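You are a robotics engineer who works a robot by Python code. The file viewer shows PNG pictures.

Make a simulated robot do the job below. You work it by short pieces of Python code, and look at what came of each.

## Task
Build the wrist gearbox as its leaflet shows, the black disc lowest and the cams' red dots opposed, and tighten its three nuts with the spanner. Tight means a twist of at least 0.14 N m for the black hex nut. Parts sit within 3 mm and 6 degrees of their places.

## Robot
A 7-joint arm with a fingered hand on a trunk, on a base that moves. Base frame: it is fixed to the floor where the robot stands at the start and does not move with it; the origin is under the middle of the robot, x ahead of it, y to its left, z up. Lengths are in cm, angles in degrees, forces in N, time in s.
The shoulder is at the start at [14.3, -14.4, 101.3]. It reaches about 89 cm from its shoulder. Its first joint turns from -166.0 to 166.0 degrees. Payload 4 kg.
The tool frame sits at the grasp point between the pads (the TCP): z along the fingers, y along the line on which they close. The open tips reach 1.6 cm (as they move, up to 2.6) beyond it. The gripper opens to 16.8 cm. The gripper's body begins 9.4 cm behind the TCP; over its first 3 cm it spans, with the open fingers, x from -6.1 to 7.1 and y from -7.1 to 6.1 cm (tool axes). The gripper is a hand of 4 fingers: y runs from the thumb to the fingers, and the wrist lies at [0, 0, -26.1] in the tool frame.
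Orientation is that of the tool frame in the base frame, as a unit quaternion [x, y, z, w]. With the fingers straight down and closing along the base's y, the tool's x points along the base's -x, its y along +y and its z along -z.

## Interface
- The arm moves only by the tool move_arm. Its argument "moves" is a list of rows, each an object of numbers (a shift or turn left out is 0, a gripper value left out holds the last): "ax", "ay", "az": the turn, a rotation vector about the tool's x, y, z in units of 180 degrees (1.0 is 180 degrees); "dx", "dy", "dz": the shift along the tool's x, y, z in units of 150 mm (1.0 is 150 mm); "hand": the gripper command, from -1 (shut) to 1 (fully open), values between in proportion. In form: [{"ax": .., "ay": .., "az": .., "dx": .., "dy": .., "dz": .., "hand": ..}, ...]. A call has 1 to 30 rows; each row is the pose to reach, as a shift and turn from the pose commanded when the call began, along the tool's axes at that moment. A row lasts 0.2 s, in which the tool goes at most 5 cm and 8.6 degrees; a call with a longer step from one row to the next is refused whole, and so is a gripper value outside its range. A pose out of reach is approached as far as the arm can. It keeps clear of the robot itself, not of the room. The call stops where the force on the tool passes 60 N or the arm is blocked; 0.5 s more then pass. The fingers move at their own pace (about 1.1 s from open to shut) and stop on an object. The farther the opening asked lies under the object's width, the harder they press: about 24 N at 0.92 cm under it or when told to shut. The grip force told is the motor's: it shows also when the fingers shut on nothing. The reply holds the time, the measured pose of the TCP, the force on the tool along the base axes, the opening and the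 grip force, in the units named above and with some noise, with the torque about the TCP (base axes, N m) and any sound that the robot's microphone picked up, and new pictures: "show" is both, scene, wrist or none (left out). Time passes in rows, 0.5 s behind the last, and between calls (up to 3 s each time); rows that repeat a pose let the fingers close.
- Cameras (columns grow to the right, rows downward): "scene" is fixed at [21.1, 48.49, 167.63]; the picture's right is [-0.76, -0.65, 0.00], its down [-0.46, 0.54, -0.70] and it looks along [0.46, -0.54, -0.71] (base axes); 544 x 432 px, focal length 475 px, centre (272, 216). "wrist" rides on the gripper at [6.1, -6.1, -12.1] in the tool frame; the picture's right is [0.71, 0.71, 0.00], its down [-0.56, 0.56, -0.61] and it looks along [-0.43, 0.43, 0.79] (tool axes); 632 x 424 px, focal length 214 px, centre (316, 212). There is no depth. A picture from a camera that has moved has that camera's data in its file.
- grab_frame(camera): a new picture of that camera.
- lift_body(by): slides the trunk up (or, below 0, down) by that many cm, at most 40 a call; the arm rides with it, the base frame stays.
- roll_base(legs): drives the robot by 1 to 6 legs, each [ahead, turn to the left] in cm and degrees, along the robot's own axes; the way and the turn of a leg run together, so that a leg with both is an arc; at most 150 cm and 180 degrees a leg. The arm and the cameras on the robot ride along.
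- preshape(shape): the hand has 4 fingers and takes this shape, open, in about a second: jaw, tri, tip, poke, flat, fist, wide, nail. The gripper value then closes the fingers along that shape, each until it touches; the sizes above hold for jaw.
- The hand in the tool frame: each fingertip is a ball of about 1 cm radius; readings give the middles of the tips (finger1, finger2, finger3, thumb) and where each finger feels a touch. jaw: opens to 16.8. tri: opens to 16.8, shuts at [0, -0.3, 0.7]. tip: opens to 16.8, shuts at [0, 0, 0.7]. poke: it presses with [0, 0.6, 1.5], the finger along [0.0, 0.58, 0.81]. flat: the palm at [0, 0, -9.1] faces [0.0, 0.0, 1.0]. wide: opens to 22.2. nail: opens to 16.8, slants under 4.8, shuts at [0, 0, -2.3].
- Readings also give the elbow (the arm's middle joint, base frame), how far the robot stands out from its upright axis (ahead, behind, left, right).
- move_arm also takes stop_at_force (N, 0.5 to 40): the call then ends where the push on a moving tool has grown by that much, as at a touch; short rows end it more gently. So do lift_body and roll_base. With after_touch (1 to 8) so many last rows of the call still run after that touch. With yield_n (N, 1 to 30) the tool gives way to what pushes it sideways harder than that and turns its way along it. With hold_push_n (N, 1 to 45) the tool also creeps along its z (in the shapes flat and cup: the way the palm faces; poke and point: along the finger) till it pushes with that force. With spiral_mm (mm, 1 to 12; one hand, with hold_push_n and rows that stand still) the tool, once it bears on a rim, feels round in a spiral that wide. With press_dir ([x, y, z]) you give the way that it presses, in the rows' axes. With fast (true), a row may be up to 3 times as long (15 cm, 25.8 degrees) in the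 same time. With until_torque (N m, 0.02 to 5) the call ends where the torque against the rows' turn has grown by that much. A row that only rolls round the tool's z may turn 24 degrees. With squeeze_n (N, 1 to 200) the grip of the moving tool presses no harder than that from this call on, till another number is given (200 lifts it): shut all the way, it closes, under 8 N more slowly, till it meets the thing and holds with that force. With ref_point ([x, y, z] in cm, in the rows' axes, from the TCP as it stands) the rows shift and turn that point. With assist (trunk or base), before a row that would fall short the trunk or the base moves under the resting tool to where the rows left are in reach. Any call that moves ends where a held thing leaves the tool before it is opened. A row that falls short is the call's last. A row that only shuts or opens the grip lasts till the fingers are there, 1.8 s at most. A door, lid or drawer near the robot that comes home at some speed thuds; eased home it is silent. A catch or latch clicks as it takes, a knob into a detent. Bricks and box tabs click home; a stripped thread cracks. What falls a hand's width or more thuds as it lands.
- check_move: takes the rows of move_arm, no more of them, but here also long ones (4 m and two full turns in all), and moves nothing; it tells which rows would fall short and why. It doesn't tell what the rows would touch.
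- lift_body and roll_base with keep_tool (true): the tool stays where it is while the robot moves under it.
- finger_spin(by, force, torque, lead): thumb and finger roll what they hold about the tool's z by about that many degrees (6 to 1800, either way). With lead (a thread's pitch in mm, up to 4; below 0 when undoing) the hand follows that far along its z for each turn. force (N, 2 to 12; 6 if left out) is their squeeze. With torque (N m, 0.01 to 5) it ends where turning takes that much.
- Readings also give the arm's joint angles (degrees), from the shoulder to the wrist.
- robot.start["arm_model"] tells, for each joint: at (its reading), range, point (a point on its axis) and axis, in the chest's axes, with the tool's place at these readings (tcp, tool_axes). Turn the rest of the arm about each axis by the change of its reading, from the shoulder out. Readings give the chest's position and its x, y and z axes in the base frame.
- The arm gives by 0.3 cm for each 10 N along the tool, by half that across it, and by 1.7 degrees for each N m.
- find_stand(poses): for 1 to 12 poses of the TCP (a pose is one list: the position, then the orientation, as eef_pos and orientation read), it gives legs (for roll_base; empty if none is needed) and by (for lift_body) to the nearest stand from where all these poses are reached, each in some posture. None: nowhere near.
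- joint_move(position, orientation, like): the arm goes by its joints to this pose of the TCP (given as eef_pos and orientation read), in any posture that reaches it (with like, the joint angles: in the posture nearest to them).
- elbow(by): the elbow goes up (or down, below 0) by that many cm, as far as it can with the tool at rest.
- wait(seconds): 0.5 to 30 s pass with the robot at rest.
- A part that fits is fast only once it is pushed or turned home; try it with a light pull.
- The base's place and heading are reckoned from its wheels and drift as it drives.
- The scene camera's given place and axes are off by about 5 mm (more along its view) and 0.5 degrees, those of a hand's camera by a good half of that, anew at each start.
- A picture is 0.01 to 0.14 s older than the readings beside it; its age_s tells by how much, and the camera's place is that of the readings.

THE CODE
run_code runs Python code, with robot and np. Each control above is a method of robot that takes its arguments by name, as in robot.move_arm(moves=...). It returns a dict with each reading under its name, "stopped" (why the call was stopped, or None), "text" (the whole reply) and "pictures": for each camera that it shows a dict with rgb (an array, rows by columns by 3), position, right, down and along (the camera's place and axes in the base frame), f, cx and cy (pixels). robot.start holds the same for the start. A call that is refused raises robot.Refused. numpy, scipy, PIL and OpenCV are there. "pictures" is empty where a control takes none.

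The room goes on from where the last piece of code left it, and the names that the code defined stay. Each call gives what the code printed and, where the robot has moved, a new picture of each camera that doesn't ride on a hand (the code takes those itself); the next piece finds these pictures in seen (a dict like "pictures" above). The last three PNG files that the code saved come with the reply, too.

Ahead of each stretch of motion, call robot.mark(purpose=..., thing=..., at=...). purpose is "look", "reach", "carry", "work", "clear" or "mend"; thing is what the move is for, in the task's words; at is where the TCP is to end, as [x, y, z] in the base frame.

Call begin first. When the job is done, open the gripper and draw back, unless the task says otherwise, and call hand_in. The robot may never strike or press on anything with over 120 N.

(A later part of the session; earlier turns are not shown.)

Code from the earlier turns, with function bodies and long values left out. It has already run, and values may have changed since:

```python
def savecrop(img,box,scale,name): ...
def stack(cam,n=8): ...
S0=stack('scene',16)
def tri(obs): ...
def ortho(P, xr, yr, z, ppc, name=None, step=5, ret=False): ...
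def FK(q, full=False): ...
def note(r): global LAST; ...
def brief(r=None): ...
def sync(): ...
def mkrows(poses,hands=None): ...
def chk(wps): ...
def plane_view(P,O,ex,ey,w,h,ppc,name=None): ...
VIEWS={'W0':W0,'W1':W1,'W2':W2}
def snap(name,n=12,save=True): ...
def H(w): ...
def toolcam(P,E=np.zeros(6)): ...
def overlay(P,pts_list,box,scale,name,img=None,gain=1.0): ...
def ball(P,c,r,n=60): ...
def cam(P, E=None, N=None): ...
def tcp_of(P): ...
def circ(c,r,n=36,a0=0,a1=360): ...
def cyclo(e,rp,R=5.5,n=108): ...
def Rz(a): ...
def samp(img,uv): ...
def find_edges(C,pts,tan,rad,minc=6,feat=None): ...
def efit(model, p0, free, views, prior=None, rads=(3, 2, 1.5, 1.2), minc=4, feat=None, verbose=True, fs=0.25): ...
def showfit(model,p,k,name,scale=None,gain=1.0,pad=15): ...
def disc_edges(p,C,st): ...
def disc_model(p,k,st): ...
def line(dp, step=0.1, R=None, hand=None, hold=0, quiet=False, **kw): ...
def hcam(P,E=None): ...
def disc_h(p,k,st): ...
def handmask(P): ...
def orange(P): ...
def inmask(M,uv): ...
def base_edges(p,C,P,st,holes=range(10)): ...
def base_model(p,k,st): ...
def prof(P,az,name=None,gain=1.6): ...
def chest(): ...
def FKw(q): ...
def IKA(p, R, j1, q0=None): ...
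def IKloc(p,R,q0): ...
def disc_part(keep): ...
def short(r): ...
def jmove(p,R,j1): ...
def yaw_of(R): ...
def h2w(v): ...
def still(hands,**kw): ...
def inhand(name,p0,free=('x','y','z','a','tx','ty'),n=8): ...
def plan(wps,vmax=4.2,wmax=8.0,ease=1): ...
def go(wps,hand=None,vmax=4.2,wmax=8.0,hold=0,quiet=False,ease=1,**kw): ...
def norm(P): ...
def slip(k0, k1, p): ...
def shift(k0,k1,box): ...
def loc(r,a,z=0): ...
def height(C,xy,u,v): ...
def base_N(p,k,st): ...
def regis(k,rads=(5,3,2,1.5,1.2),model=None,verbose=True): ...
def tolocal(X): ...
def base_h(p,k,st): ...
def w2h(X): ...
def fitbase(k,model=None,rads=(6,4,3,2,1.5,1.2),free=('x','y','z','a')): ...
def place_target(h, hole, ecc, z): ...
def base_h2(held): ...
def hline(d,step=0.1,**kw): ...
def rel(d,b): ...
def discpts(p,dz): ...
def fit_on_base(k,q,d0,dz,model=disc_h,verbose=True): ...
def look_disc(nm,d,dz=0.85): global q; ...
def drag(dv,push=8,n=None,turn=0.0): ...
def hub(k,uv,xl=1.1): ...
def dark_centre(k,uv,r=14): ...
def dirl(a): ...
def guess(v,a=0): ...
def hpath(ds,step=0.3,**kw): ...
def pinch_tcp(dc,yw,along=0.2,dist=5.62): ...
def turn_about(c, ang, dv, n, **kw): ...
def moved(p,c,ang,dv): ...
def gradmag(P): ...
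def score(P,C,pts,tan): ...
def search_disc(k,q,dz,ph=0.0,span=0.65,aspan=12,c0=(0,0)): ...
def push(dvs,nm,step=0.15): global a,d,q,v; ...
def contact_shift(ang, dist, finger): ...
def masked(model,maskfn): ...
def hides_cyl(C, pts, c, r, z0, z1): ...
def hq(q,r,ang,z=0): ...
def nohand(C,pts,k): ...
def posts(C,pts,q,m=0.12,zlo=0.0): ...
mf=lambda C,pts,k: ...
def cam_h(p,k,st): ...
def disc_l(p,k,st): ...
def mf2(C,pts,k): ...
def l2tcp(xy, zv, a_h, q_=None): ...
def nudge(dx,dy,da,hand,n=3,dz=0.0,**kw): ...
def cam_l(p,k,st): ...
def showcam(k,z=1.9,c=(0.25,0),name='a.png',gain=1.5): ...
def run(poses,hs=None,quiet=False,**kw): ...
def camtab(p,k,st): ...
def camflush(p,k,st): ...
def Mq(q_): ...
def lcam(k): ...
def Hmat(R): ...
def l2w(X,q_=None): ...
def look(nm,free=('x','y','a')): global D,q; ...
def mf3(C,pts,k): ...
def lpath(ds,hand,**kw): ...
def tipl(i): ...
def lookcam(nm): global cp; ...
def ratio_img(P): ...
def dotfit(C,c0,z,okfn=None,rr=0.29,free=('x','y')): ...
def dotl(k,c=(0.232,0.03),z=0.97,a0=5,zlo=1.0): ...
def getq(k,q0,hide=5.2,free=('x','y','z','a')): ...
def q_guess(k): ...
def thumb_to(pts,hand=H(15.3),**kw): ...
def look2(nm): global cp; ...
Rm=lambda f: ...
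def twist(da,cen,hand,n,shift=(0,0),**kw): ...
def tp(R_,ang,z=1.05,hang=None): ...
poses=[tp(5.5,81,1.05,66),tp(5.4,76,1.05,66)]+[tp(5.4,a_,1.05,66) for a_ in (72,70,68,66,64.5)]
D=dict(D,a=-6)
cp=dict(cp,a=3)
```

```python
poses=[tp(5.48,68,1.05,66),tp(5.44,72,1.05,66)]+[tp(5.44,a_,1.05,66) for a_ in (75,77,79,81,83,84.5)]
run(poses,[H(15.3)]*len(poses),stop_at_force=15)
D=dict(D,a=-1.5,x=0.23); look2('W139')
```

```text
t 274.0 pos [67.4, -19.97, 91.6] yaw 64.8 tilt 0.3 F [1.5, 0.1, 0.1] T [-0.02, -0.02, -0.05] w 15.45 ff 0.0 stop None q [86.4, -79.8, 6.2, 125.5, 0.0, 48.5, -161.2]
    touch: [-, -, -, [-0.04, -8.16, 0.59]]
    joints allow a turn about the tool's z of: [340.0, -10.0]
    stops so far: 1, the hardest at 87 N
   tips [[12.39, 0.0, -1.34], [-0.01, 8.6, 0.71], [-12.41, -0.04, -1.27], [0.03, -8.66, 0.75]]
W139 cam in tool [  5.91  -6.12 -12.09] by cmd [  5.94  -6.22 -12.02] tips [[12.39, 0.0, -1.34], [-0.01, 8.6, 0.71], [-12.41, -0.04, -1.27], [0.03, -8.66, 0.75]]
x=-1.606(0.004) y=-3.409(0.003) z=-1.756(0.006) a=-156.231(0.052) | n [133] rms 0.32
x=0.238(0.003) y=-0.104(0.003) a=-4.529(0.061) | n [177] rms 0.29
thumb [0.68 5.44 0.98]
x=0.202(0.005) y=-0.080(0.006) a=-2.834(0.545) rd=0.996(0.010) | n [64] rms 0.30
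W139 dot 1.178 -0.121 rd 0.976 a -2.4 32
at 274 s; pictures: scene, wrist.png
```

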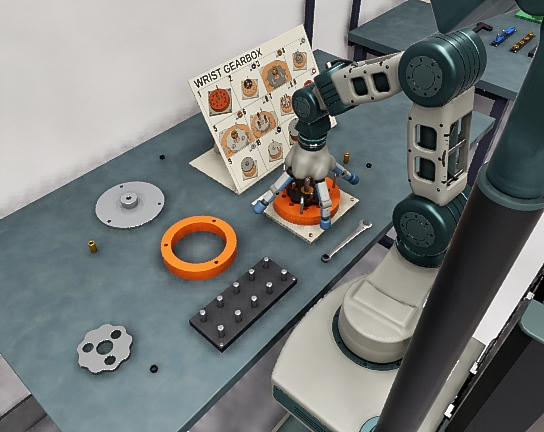

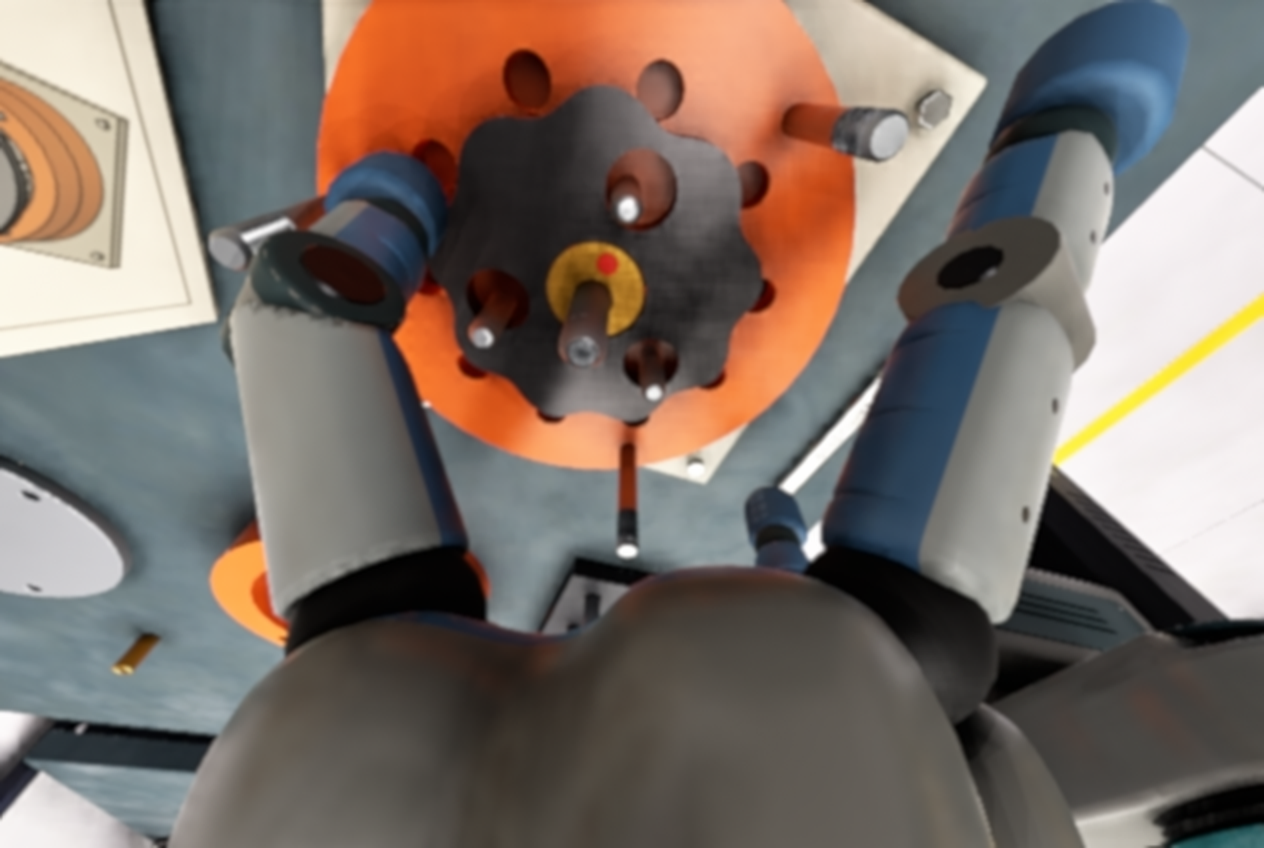

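```python
poses=[tp(5.7,79,1.1,66),tp(6.3,72,1.15,63),tp(6.6,64,1.15,58),tp(6.65,56,1.15,52),tp(6.6,48,1.1,46),tp(6.2,40,1.05,41),tp(5.7,37.5,1.05,40),tp(5.55,38.5,1.05,40)]+[tp(5.55,a_,1.05,40+(a_-38.5)*0.5) for a_ in (40.5,42.5,44.5,46)]
run(poses,[H(15.3)]*len(poses),stop_at_force=15)
D=dict(D,a=-2,x=0.19,y=-0.03); look2('W140')
```

```text
t 277.0 pos [67.81, -20.58, 91.63] yaw 42.2 tilt 0.3 F [-0.4, -0.5, 1.0] T [-0.01, -0.02, -0.06] w 15.36 ff 0.1 stop None q [84.4, -76.5, 6.2, 125.6, -0.3, 48.4, -139.9]
    touch: [-, -, -, [-0.2, -8.08, 0.62]]
    joints allow a turn about the tool's z of: [320.0, -30.0]
    stops so far: 1, the hardest at 87 N
   tips [[12.39, 0.0, -1.34], [-0.01, 8.6, 0.71], [-12.41, -0.04, -1.27], [0.0, -8.78, 0.52]]
W140 cam in tool [  5.92  -5.88 -12.03] by cmd [  6.08  -5.98 -12.03] tips [[12.39, 0.0, -1.34], [-0.01, 8.6, 0.71], [-12.41, -0.04, -1.27], [0.0, -8.78, 0.52]]
x=-0.148(0.003) y=-3.088(0.003) z=-1.734(0.006) a=-133.997(0.054) | n [138] rms 0.31
x=0.175(0.003) y=-0.029(0.003) a=2.523(0.069) | n [164] rms 0.28
thumb [4.   4.06 1.19]
x=0.182(0.005) y=-0.020(0.005) a=-1.284(0.452) rd=0.957(0.009) | n [65] rms 0.18
W140 dot 1.144 -0.036 rd 0.963 a -0.9 32
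at 277 s; pictures: scene, wrist.png
```

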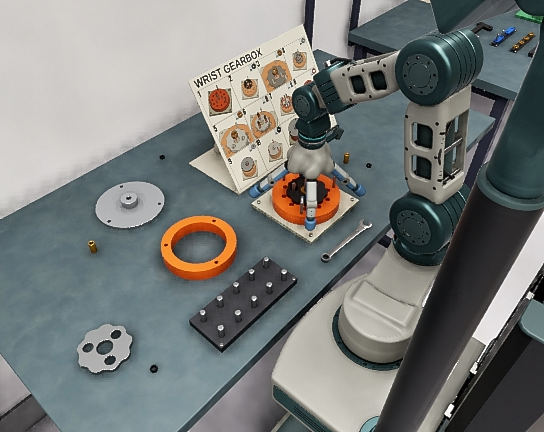

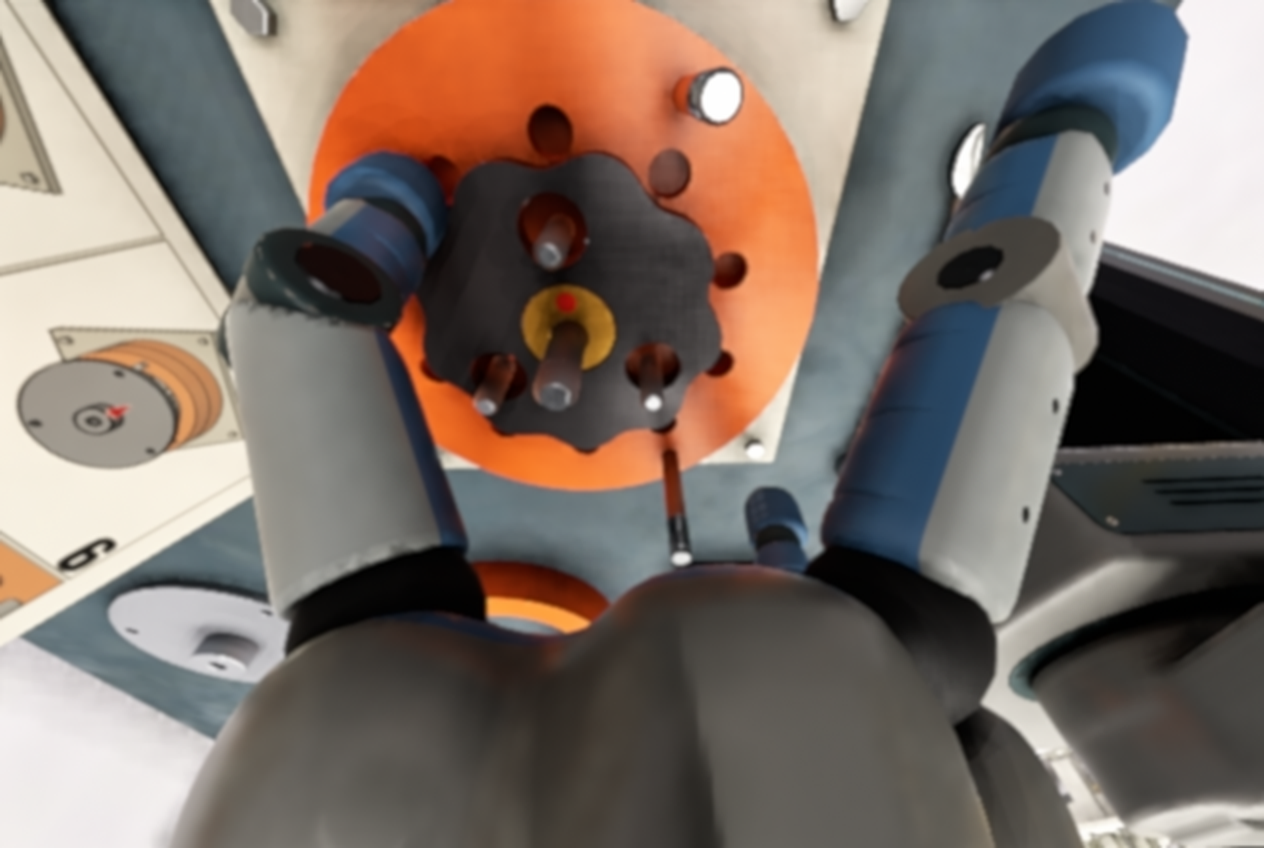

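```python
poses=[tp(5.9,44,1.1,42),tp(6.5,38,1.15,37),tp(6.7,30,1.15,30),tp(6.7,22,1.15,22),tp(6.7,14,1.1,14),tp(6.4,6,1.05,7),tp(5.9,2.5,1.05,2),tp(5.66,0.5,1.05,0),tp(5.62,-2,1.05,0),tp(5.62,-4,1.05,0),tp(5.62,-5.2,1.05,0)]
run(poses,[H(15.3)]*len(poses),stop_at_force=15)
D=dict(D,a=1); look2('W141')
```

```text
t 279.7 pos [69.37, -19.65, 91.49] yaw -1.0 tilt 0.1 F [0.9, -0.4, -0.5] T [-0.05, 0.01, 0.04] w 15.35 ff 0.1 stop None q [82.2, -75.9, 7.4, 123.9, 0.1, 48.7, -95.1]
    touch: [-, -, -, [0.24, -8.03, 0.59]]
    joints allow a turn about the tool's z of: [270.0, -70.0]
    stops so far: 1, the hardest at 87 N
   tips [[12.39, 0.0, -1.34], [-0.01, 8.6, 0.71], [-12.41, -0.04, -1.27], [0.0, -8.78, 0.52]]
W141 cam in tool [  6.16  -6.12 -12.13] by cmd [  6.17  -6.03 -12.01] tips [[12.39, 0.0, -1.34], [-0.01, 8.6, 0.71], [-12.41, -0.04, -1.27], [0.0, -8.78, 0.52]]
x=0.617(0.003) y=-3.057(0.003) z=-1.754(0.007) a=-90.677(0.065) | n [133] rms 0.29
x=0.175(0.003) y=-0.054(0.003) a=-1.201(0.084) | n [146] rms 0.29
thumb [ 5.73 -0.55  1.23]
x=0.189(0.006) y=-0.035(0.006) a=-3.914(0.533) rd=0.961(0.009) | n [64] rms 0.22
W141 dot 1.147 -0.098 rd 0.960 a -3.8 32
at 280 s; pictures: scene, wrist.png
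```

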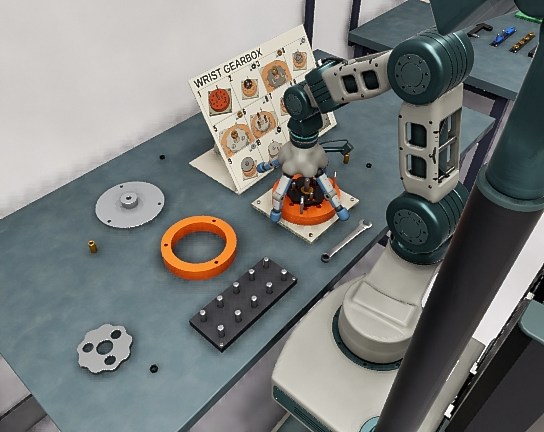

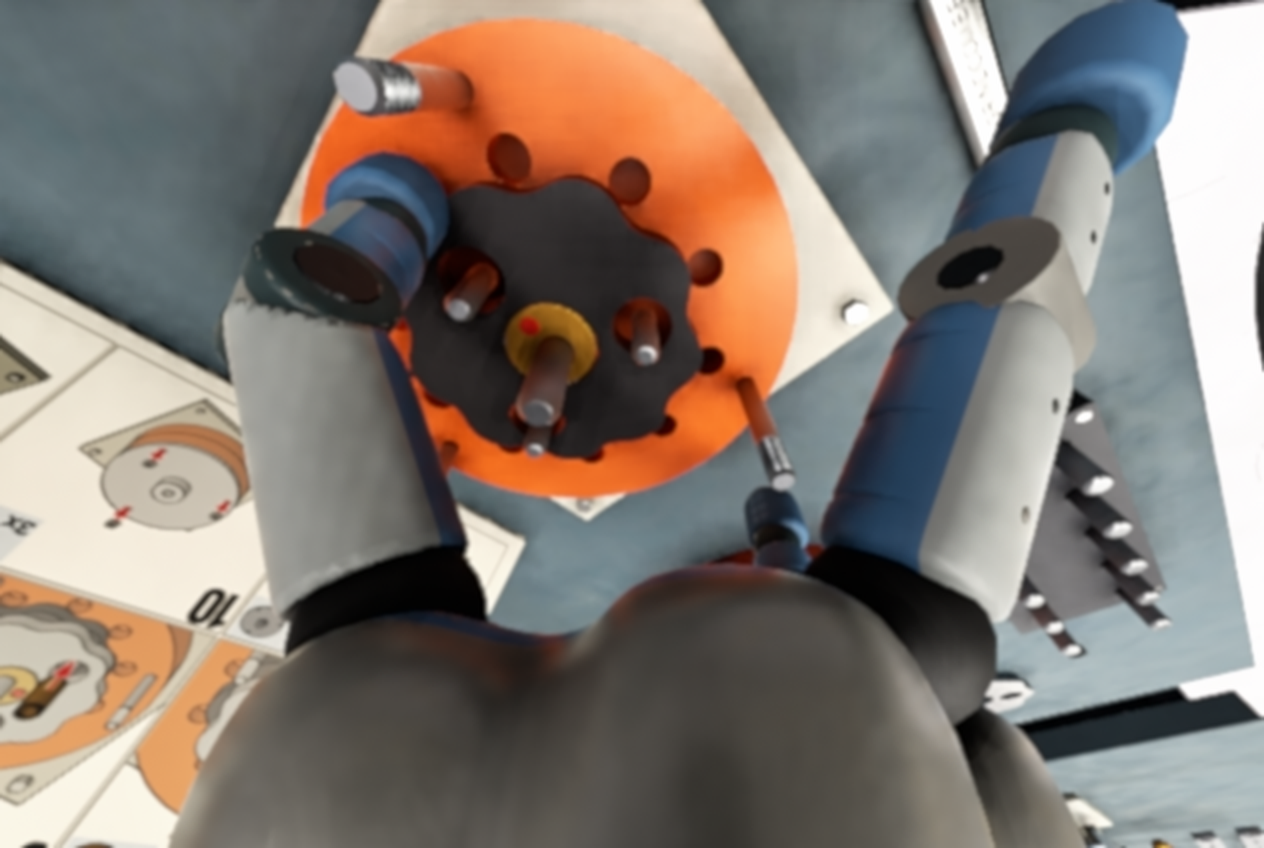

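```python
poses=[tp(5.64,-2.5,1.05,0),tp(5.63,0,1.05,0),tp(5.63,1.6,1.05,0),tp(5.63,2.8,1.05,0)]
run(poses,[H(15.3)]*len(poses),stop_at_force=15)
look2('W142')
```

```text
t 281.1 pos [70.22, -19.93, 91.43] yaw -1.4 tilt 0.0 F [-0.4, -1.2, 0.7] T [-0.03, 0.03, -0.06] w 15.48 ff 0.0 stop None q [81.4, -74.9, 8.7, 122.5, 0.0, 48.9, -95.0]
    touch: [-, -, -, [-0.33, -8.27, 0.77]]
    joints allow a turn about the tool's z of: [270.0, -70.0]
    stops so far: 1, the hardest at 87 N
   tips [[12.39, 0.0, -1.34], [-0.01, 8.6, 0.71], [-12.41, -0.04, -1.27], [0.01, -8.74, 0.66]]
W142 cam in tool [  6.21  -5.85 -11.93] by cmd [  6.2  -5.9 -11.8] tips [[12.39, 0.0, -1.34], [-0.01, 8.6, 0.71], [-12.41, -0.04, -1.27], [0.01, -8.74, 0.66]]
x=-0.170(0.003) y=-2.957(0.004) z=-1.636(0.006) a=-90.052(0.060) | n [122] rms 0.29
x=0.190(0.003) y=-0.014(0.003) a=-2.175(0.080) | n [145] rms 0.27
thumb [5.78 0.17 0.98]
x=0.198(0.005) y=-0.021(0.005) a=-4.922(0.478) rd=0.949(0.009) | n [64] rms 0.18
W142 dot 1.145 -0.093 rd 0.950 a -4.3 32
at 281 s; pictures: scene, wrist.png
```

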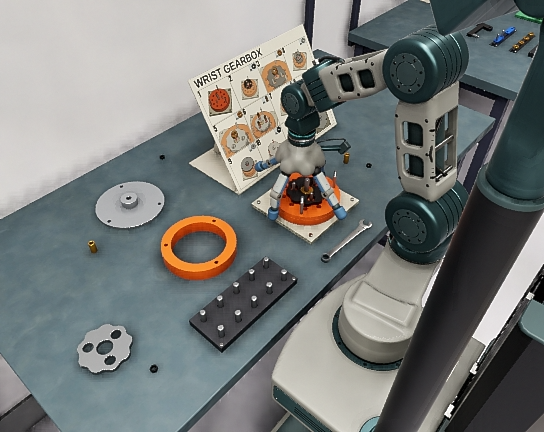

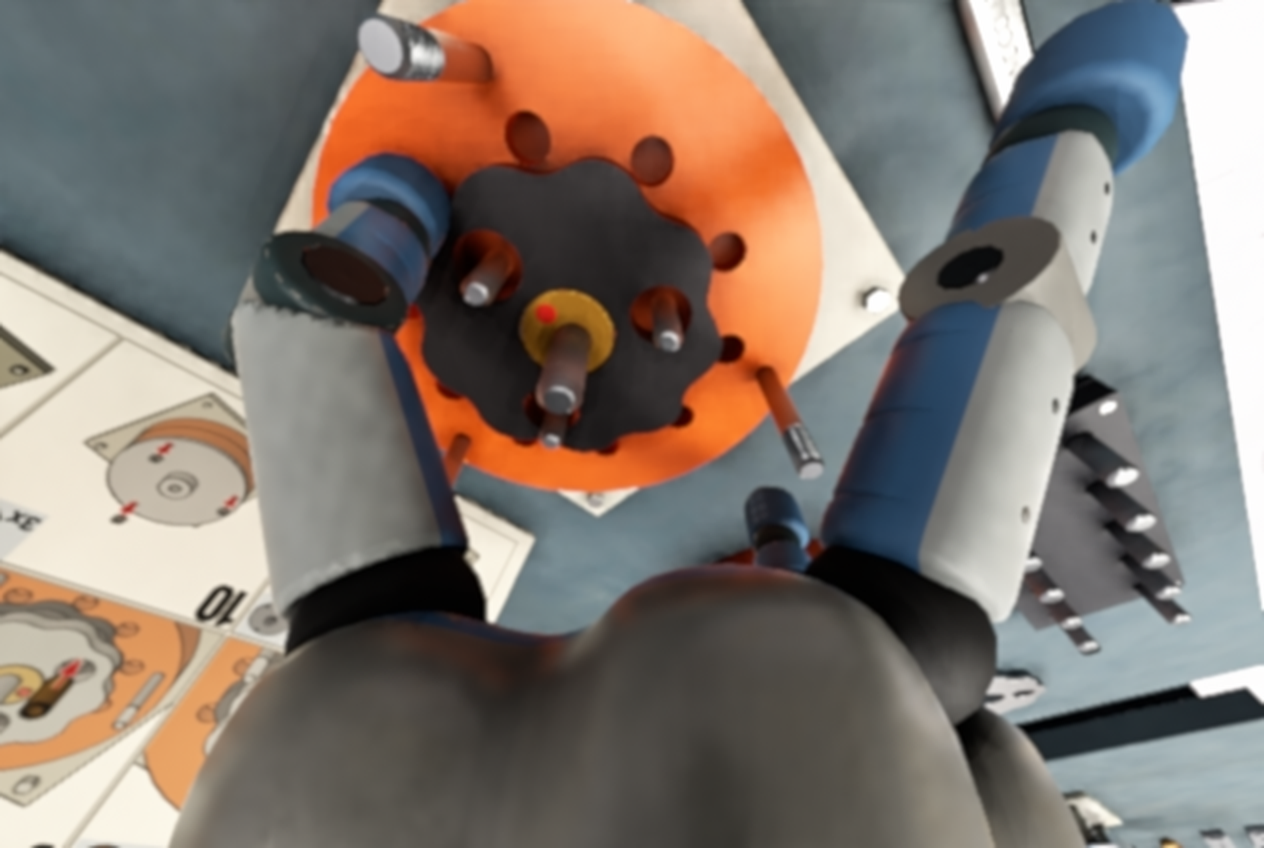

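```python
lpath([(0.0,0.07),(0.0,0.14),(0.0,0.19)],H(15.3))
look2('W143')
```

```text
t 281.9 pos [70.34, -19.79, 91.51] yaw -1.3 tilt 0.0 F [-1.1, -0.7, 0.7] T [-0.08, 0.03, -0.08] w 15.38 ff 0.0 stop None q [81.2, -74.8, 8.8, 122.3, 0.1, 48.9, -95.1]
    touch: [-, -, -, [-0.14, -8.15, 0.8]]
    joints allow a turn about the tool's z of: [270.0, -70.0]
    stops so far: 1, the hardest at 87 N
   tips [[12.39, 0.0, -1.34], [-0.01, 8.6, 0.71], [-12.41, -0.04, -1.27], [-0.01, -8.67, 0.66]]
W143 cam in tool [  6.2   -6.15 -12.08] by cmd [  6.25  -6.06 -12.03] tips [[12.39, 0.0, -1.34], [-0.01, 8.6, 0.71], [-12.41, -0.04, -1.27], [-0.01, -8.67, 0.66]]
x=-0.321(0.003) y=-2.947(0.004) z=-1.656(0.006) a=-90.156(0.060) | n [135] rms 0.29
x=0.185(0.003) y=-0.017(0.003) a=-0.528(0.079) | n [143] rms 0.27
thumb [5.72 0.35 1.  ]
x=0.197(0.005) y=-0.010(0.005) a=-3.752(0.493) rd=0.955(0.009) | n [65] rms 0.18
W143 dot 1.151 -0.067 rd 0.955 a -3.4 32
at 282 s; pictures: scene, wrist.png
```

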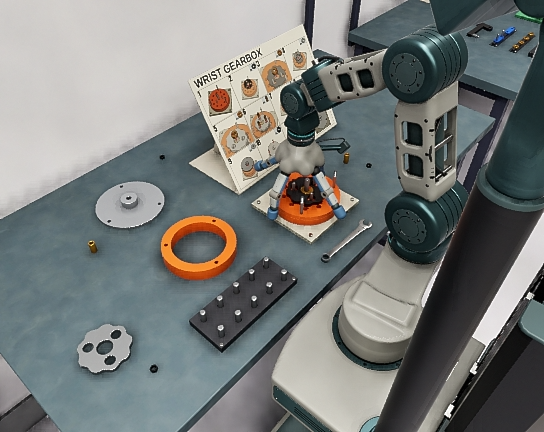

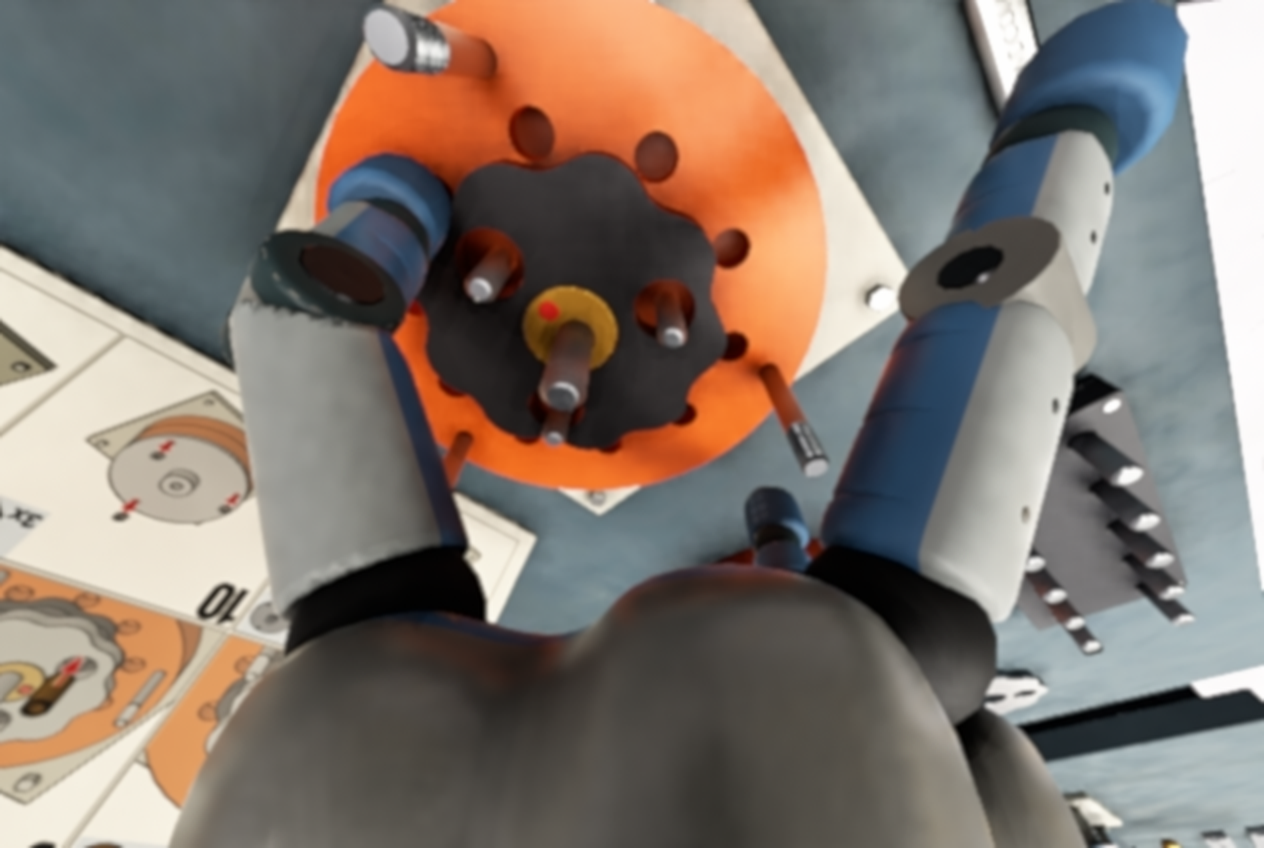

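```python
lpath([(0.0,0.08),(-0.01,0.16),(-0.02,0.24),(-0.03,0.3)],H(15.3))
D=dict(D,a=2); look2('W144')
poses=[tp(6.1,4,1.2,0),tp(6.1,0,2.4,-2),tp(5.2,-6,2.6,-8),tp(5.1,-14,2.6,-16),tp(5.0,-22,2.6,-24),tp(5.0,-30,2.6,-32),tp(5.0,-38,2.6,-40),tp(5.1,-46,2.6,-48),tp(5.4,-54,2.6,-56),tp(5.8,-62,2.6,-64),tp(6.2,-70,2.5,-72),tp(6.4,-77,1.9,-78),tp(6.3,-78,1.1,-80)]
run(poses,[H(15.3)]*len(poses),stop_at_force=8)
look2('W145')
```

```text
t 282.8 pos [70.74, -19.77, 91.53] yaw -1.3 tilt 0.1 F [-1.0, -1.1, 0.4] T [-0.04, 0.04, -0.03] w 15.36 ff 0.0 stop None q [80.8, -74.4, 9.1, 121.6, 0.1, 49.3, -95.1]
    touch: [-, -, -, [-0.17, -7.97, 0.59]]
    joints allow a turn about the tool's z of: [270.0, -70.0]
    stops so far: 1, the hardest at 87 N
   tips [[12.39, 0.0, -1.34], [-0.01, 8.6, 0.71], [-12.41, -0.04, -1.27], [0.02, -8.76, 0.58]]
W144 cam in tool [  6.28  -6.05 -11.92] by cmd [  6.23  -5.98 -11.88] tips [[12.39, 0.0, -1.34], [-0.01, 8.6, 0.71], [-12.41, -0.04, -1.27], [0.02, -8.76, 0.58]]
x=-0.624(0.003) y=-2.940(0.004) z=-1.782(0.006) a=-90.316(0.059) | n [137] rms 0.31
x=0.186(0.003) y=0.001(0.003) a=1.536(0.074) | n [150] rms 0.27
thumb [5.82 0.64 1.19]
x=0.201(0.005) y=-0.000(0.005) a=-1.942(0.482) rd=0.957(0.009) | n [65] rms 0.19
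W144 dot 1.163 -0.031 rd 0.963 a -1.8 32
t 286.7 pos [72.21, -22.5, 91.5] yaw -81.4 tilt 0.3 F [0.1, 0.2, 0.8] T [-0.02, 0.02, 0.01] w 15.3 ff 0.0 stop None q [77.2, -65.6, 11.5, 118.6, -0.3, 50.2, -19.9]
    joints allow a turn about the tool's z of: [200.0, -150.0]
    stops so far: 1, the hardest at 87 N
   tips [[12.39, 0.0, -1.34], [-0.01, 8.6, 0.71], [-12.41, -0.04, -1.27], [0.03, -8.58, 0.69]]
W145 cam in tool [  6.28  -6.12 -12.05] by cmd [  6.38  -6.19 -12.06] tips [[12.39, 0.0, -1.34], [-0.01, 8.6, 0.71], [-12.41, -0.04, -1.27], [0.03, -8.58, 0.69]]
x=0.038(0.003) y=-2.321(0.003) z=-1.704(0.006) a=-10.117(0.051) | n [150] rms 0.30
x=0.169(0.003) y=0.008(0.003) a=1.550(0.070) | n [186] rms 0.28
thumb [ 1.04 -6.17  1.04]
x=0.202(0.005) y=0.003(0.005) a=-2.074(0.598) rd=0.979(0.013) | n [54] rms 0.17
W145 dot 1.184 -0.029 rd 0.983 a -1.9 18
at 287 s; pictures: scene, wrist.png
```

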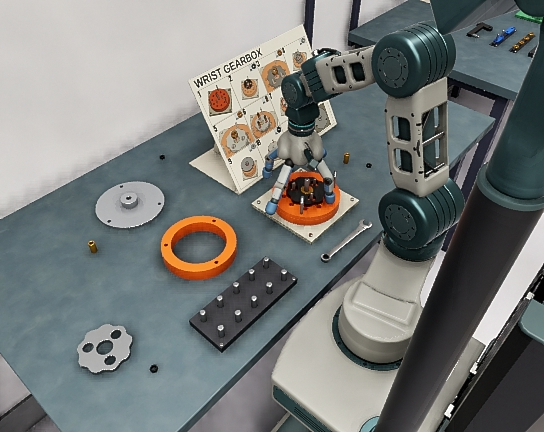

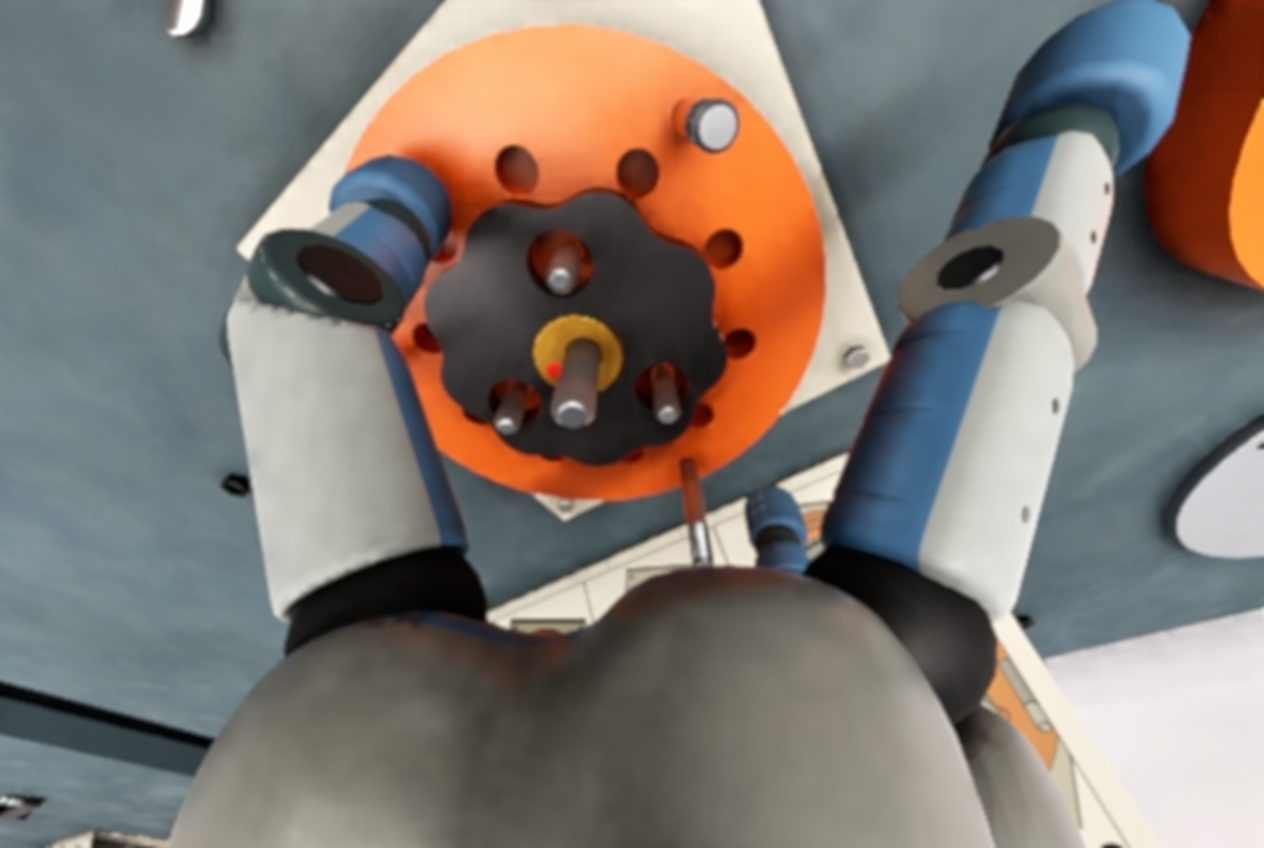

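```python
lpath([(-0.05,0.3),(-0.12,0.52),(-0.22,0.56),(-0.32,0.56)],H(15.3))
look2('W146')
```

```text
t 287.8 pos [72.78, -22.22, 91.45] yaw -81.2 tilt 0.4 F [-0.8, -1.9, 1.0] T [-0.02, 0.03, 0.07] w 15.34 ff 0.1 stop None q [76.4, -65.3, 12.2, 117.9, -0.3, 50.3, -19.6]
    touch: [-, -, -, [0.17, -8.11, 0.92]]
    joints allow a turn about the tool's z of: [200.0, -150.0]
    stops so far: 1, the hardest at 87 N
   tips [[12.39, 0.0, -1.34], [-0.01, 8.6, 0.71], [-12.41, -0.04, -1.27], [0.03, -8.58, 0.69]]
W146 cam in tool [  6.14  -6.12 -11.99] by cmd [  6.21  -6.18 -11.95] tips [[12.39, 0.0, -1.34], [-0.01, 8.6, 0.71], [-12.41, -0.04, -1.27], [0.03, -8.58, 0.69]]
x=0.181(0.003) y=-2.871(0.003) z=-1.644(0.006) a=-10.280(0.055) | n [148] rms 0.29
x=0.173(0.003) y=0.013(0.003) a=1.499(0.072) | n [177] rms 0.28
thumb [ 0.81 -5.65  0.99]
x=0.198(0.005) y=0.010(0.005) a=-2.485(0.581) rd=0.988(0.012) | n [52] rms 0.15
W146 dot 1.183 -0.034 rd 0.986 a -2.5 16
at 288 s; pictures: scene, wrist.png
```

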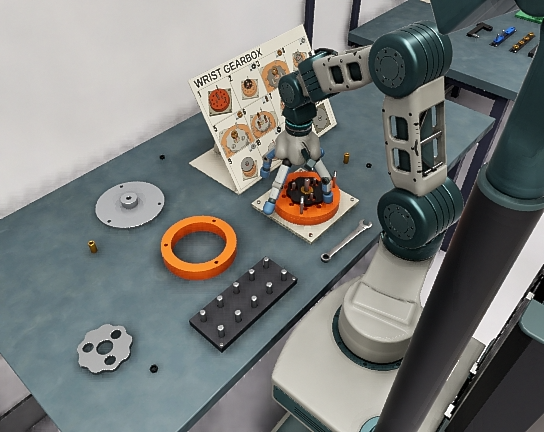

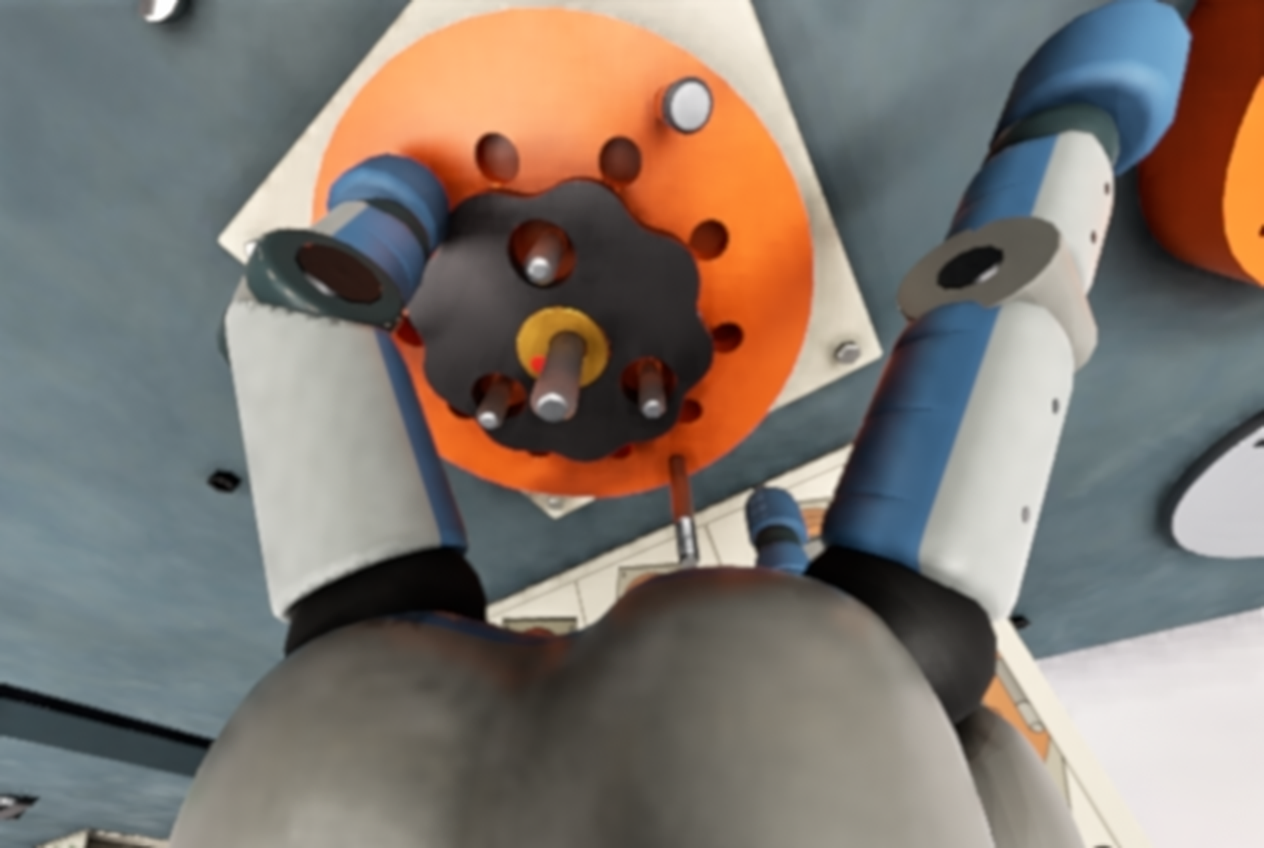

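```python
lpath([(-0.06,0.03),(-0.12,0.05),(-0.16,0.06)],H(15.3))
look2('W147')
```

```text
t 288.8 pos [72.81, -22.05, 91.34] yaw -81.2 tilt 0.5 F [-0.1, -0.1, 2.3] T [0.03, 0.09, 0.0] w 15.32 ff 0.1 stop None q [76.2, -65.4, 12.3, 117.9, -0.3, 50.3, -19.3]
    touch: [-, -, -, [0.04, -8.52, 1.29]]
    joints allow a turn about the tool's z of: [200.0, -150.0]
    stops so far: 1, the hardest at 87 N
   tips [[12.39, 0.0, -1.34], [-0.01, 8.6, 0.71], [-12.41, -0.04, -1.27], [0.03, -8.58, 0.69]]
W147 cam in tool [  6.08  -6.06 -12.01] by cmd [  6.15  -6.15 -11.88] tips [[12.39, 0.0, -1.34], [-0.01, 8.6, 0.71], [-12.41, -0.04, -1.27], [0.03, -8.58, 0.69]]
x=0.388(0.003) y=-2.986(0.003) z=-1.594(0.006) a=-10.316(0.059) | n [147] rms 0.29
x=0.213(0.003) y=0.061(0.003) a=-0.983(0.071) | n [172] rms 0.28
thumb [ 0.59 -5.57  0.94]
x=0.222(0.006) y=0.027(0.006) a=-1.355(0.612) rd=1.003(0.013) | n [50] rms 0.20
W147 dot 1.222 0.002 rd 1.001 a -1.4 14
at 289 s; pictures: scene, wrist.png
```

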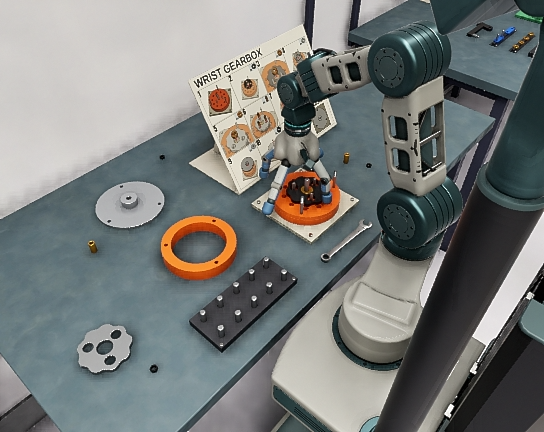

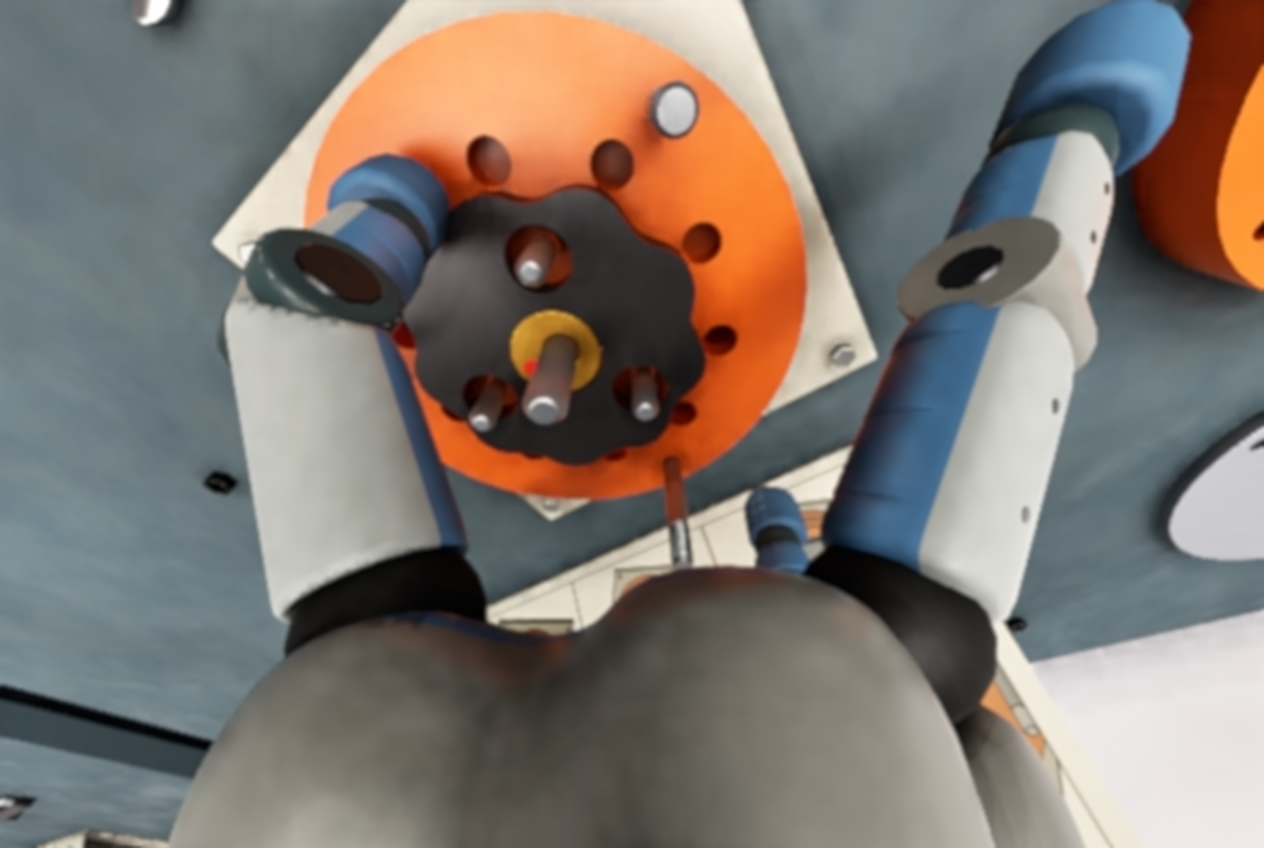

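```python
def clear_pins(D):
    o,_,_=cyclo(D['e'],D['rp'],) ; 
    t=np.linspace(0,len(o),len(o)*20,endpoint=False); from scipy.interpolate import CubicSpline
    oo=CubicSpline(np.arange(len(o)+1),np.vstack([o,o[:1]]),bc_type='periodic')(t)
    pts=(oo@Rz(D['ph']).T*D['sc'])@Rz(D['a']).T+[D['x'],D['y'],0]
    cl=[np.min(np.linalg.norm(pts-Rz(36*i)@np.array([5.5,0,0]),axis=1))-0.5 for i in range(10)]
    hb=[np.linalg.norm(Rz(D['a']+120*i)@np.array([3.1,0,0])+[D['x'],D['y'],0]-Rz(120*i)@np.array([3.1,0,0])) for i in range(3)]
    print('pin clearance',np.round(cl,2).tolist(),'bush offsets',np.round(hb,3).tolist())
clear_pins(dict(D,x=0.25,y=0,a=0)); clear_pins(D)
DB=dict(D)
C=cam(VIEWS['W83']); ortho(C,(66,92),(18,44),86.9,35,'a.png',step=2)
ortho(dict(S0,position=S0['position']),(55,115),(-5,45),86.9,16,'b.png',step=5);
```

```text
pin clearance [0.2, 0.19, 0.19, 0.21, 0.22, 0.23, 0.22, 0.21, 0.19, 0.19] bush offsets [0.25, 0.25, 0.25]
pin clearance [0.23, 0.19, 0.16, 0.17, 0.18, 0.19, 0.2, 0.21, 0.21, 0.22] bush offsets [0.212, 0.273, 0.188]
at 289 s; pictures: a.png, b.png
```

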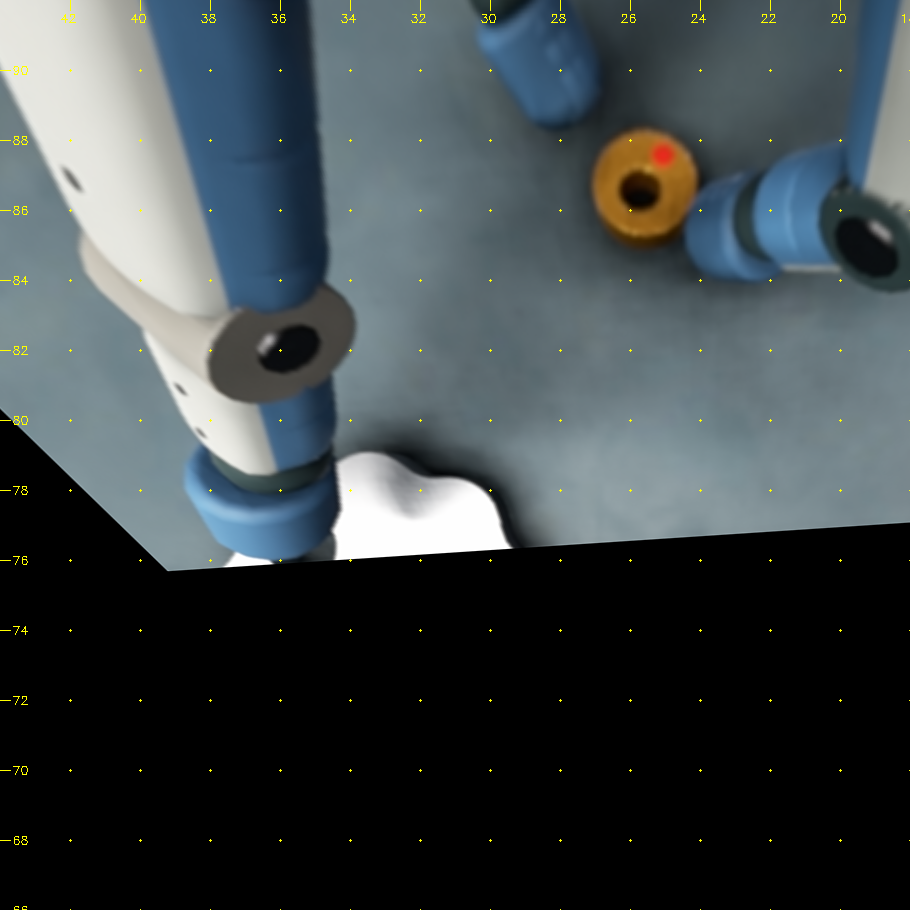

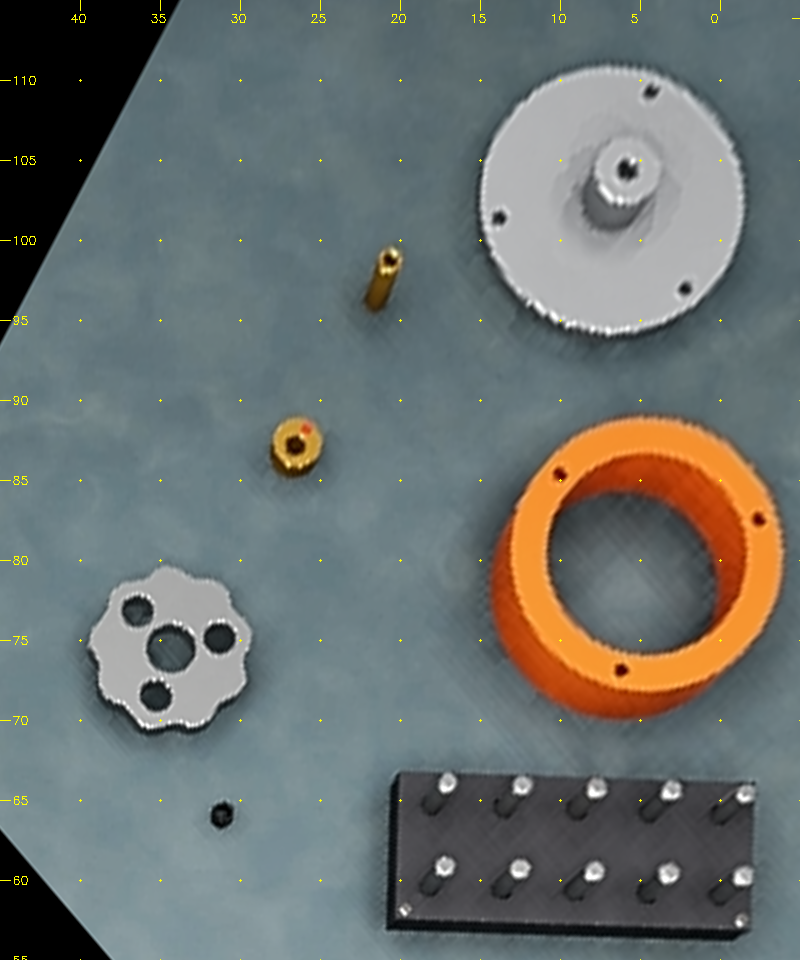

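```python
import inspect
Sx=stack('scene',8)
savecrop(Sx['rgb'],(0,0,544,432),2.2,'a.png')
ortho(S0,(48,122),(-65,48),86.5,11,'b.png')
print([k for k in VIEWS.keys()])
```

```text
['W0', 'W1', 'W2', 'W3', 'W4', 'W5', 'W6', 'W7', 'W8', 'W9', 'W10', 'W11', 'W12', 'W13', 'W14', 'W15', 'W16', 'W17', 'W18', 'W19', 'W20', 'W21', 'W22', 'W23', 'W24', 'W25', 'W26', 'W27', 'W28', 'W29', 'W30', 'W31', 'W32', 'W33', 'W34', 'W35', 'W36', 'W37', 'W38', 'W39', 'W40', 'W41', 'W42', 'W43', 'W44', 'W45', 'W46', 'W47', 'W48', 'W49', 'W50', 'W51', 'W52', 'W53', 'W54', 'W55', 'W56', 'W57', 'W58', 'W59', 'W60', 'W61', 'W62', 'W63', 'W64', 'W65', 'W66', 'W67', 'W68', 'W69', 'W70', 'W71', 'W72', 'W73', 'W74', 'W75', 'W76', 'W77', 'W78', 'W79', 'W80', 'W81', 'W82', 'W83', 'W84', 'W85', 'W86', 'W87', 'W88', 'W89', 'W90', 'W91', 'W92', 'W93', 'W94', 'W95', 'W96', 'W97', 'W98', 'W99', 'W100', 'W101', 'W102', 'W103', 'W104', 'W105', 'W106', 'W107', 'W108', 'W109', 'W110', 'W111', 'W112', 'W113', 'W114', 'W115', 'W116', 'W117', 'W118', 'W119', 'W120', 'W121', 'W122', 'W123', 'W124', 'W125', 'W126', 'W127', 'W128', 'W129', 'W130', 'W131', 'W132', 'W133', 'W134', 'W135', 'W136', 'W137', 'W138', 'W139', 'W140', 'W141', 'W142', 'W143', 'W144', 'W145', 'W146', 'W147']
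at 289 s; pictures: a.png, b.png
```

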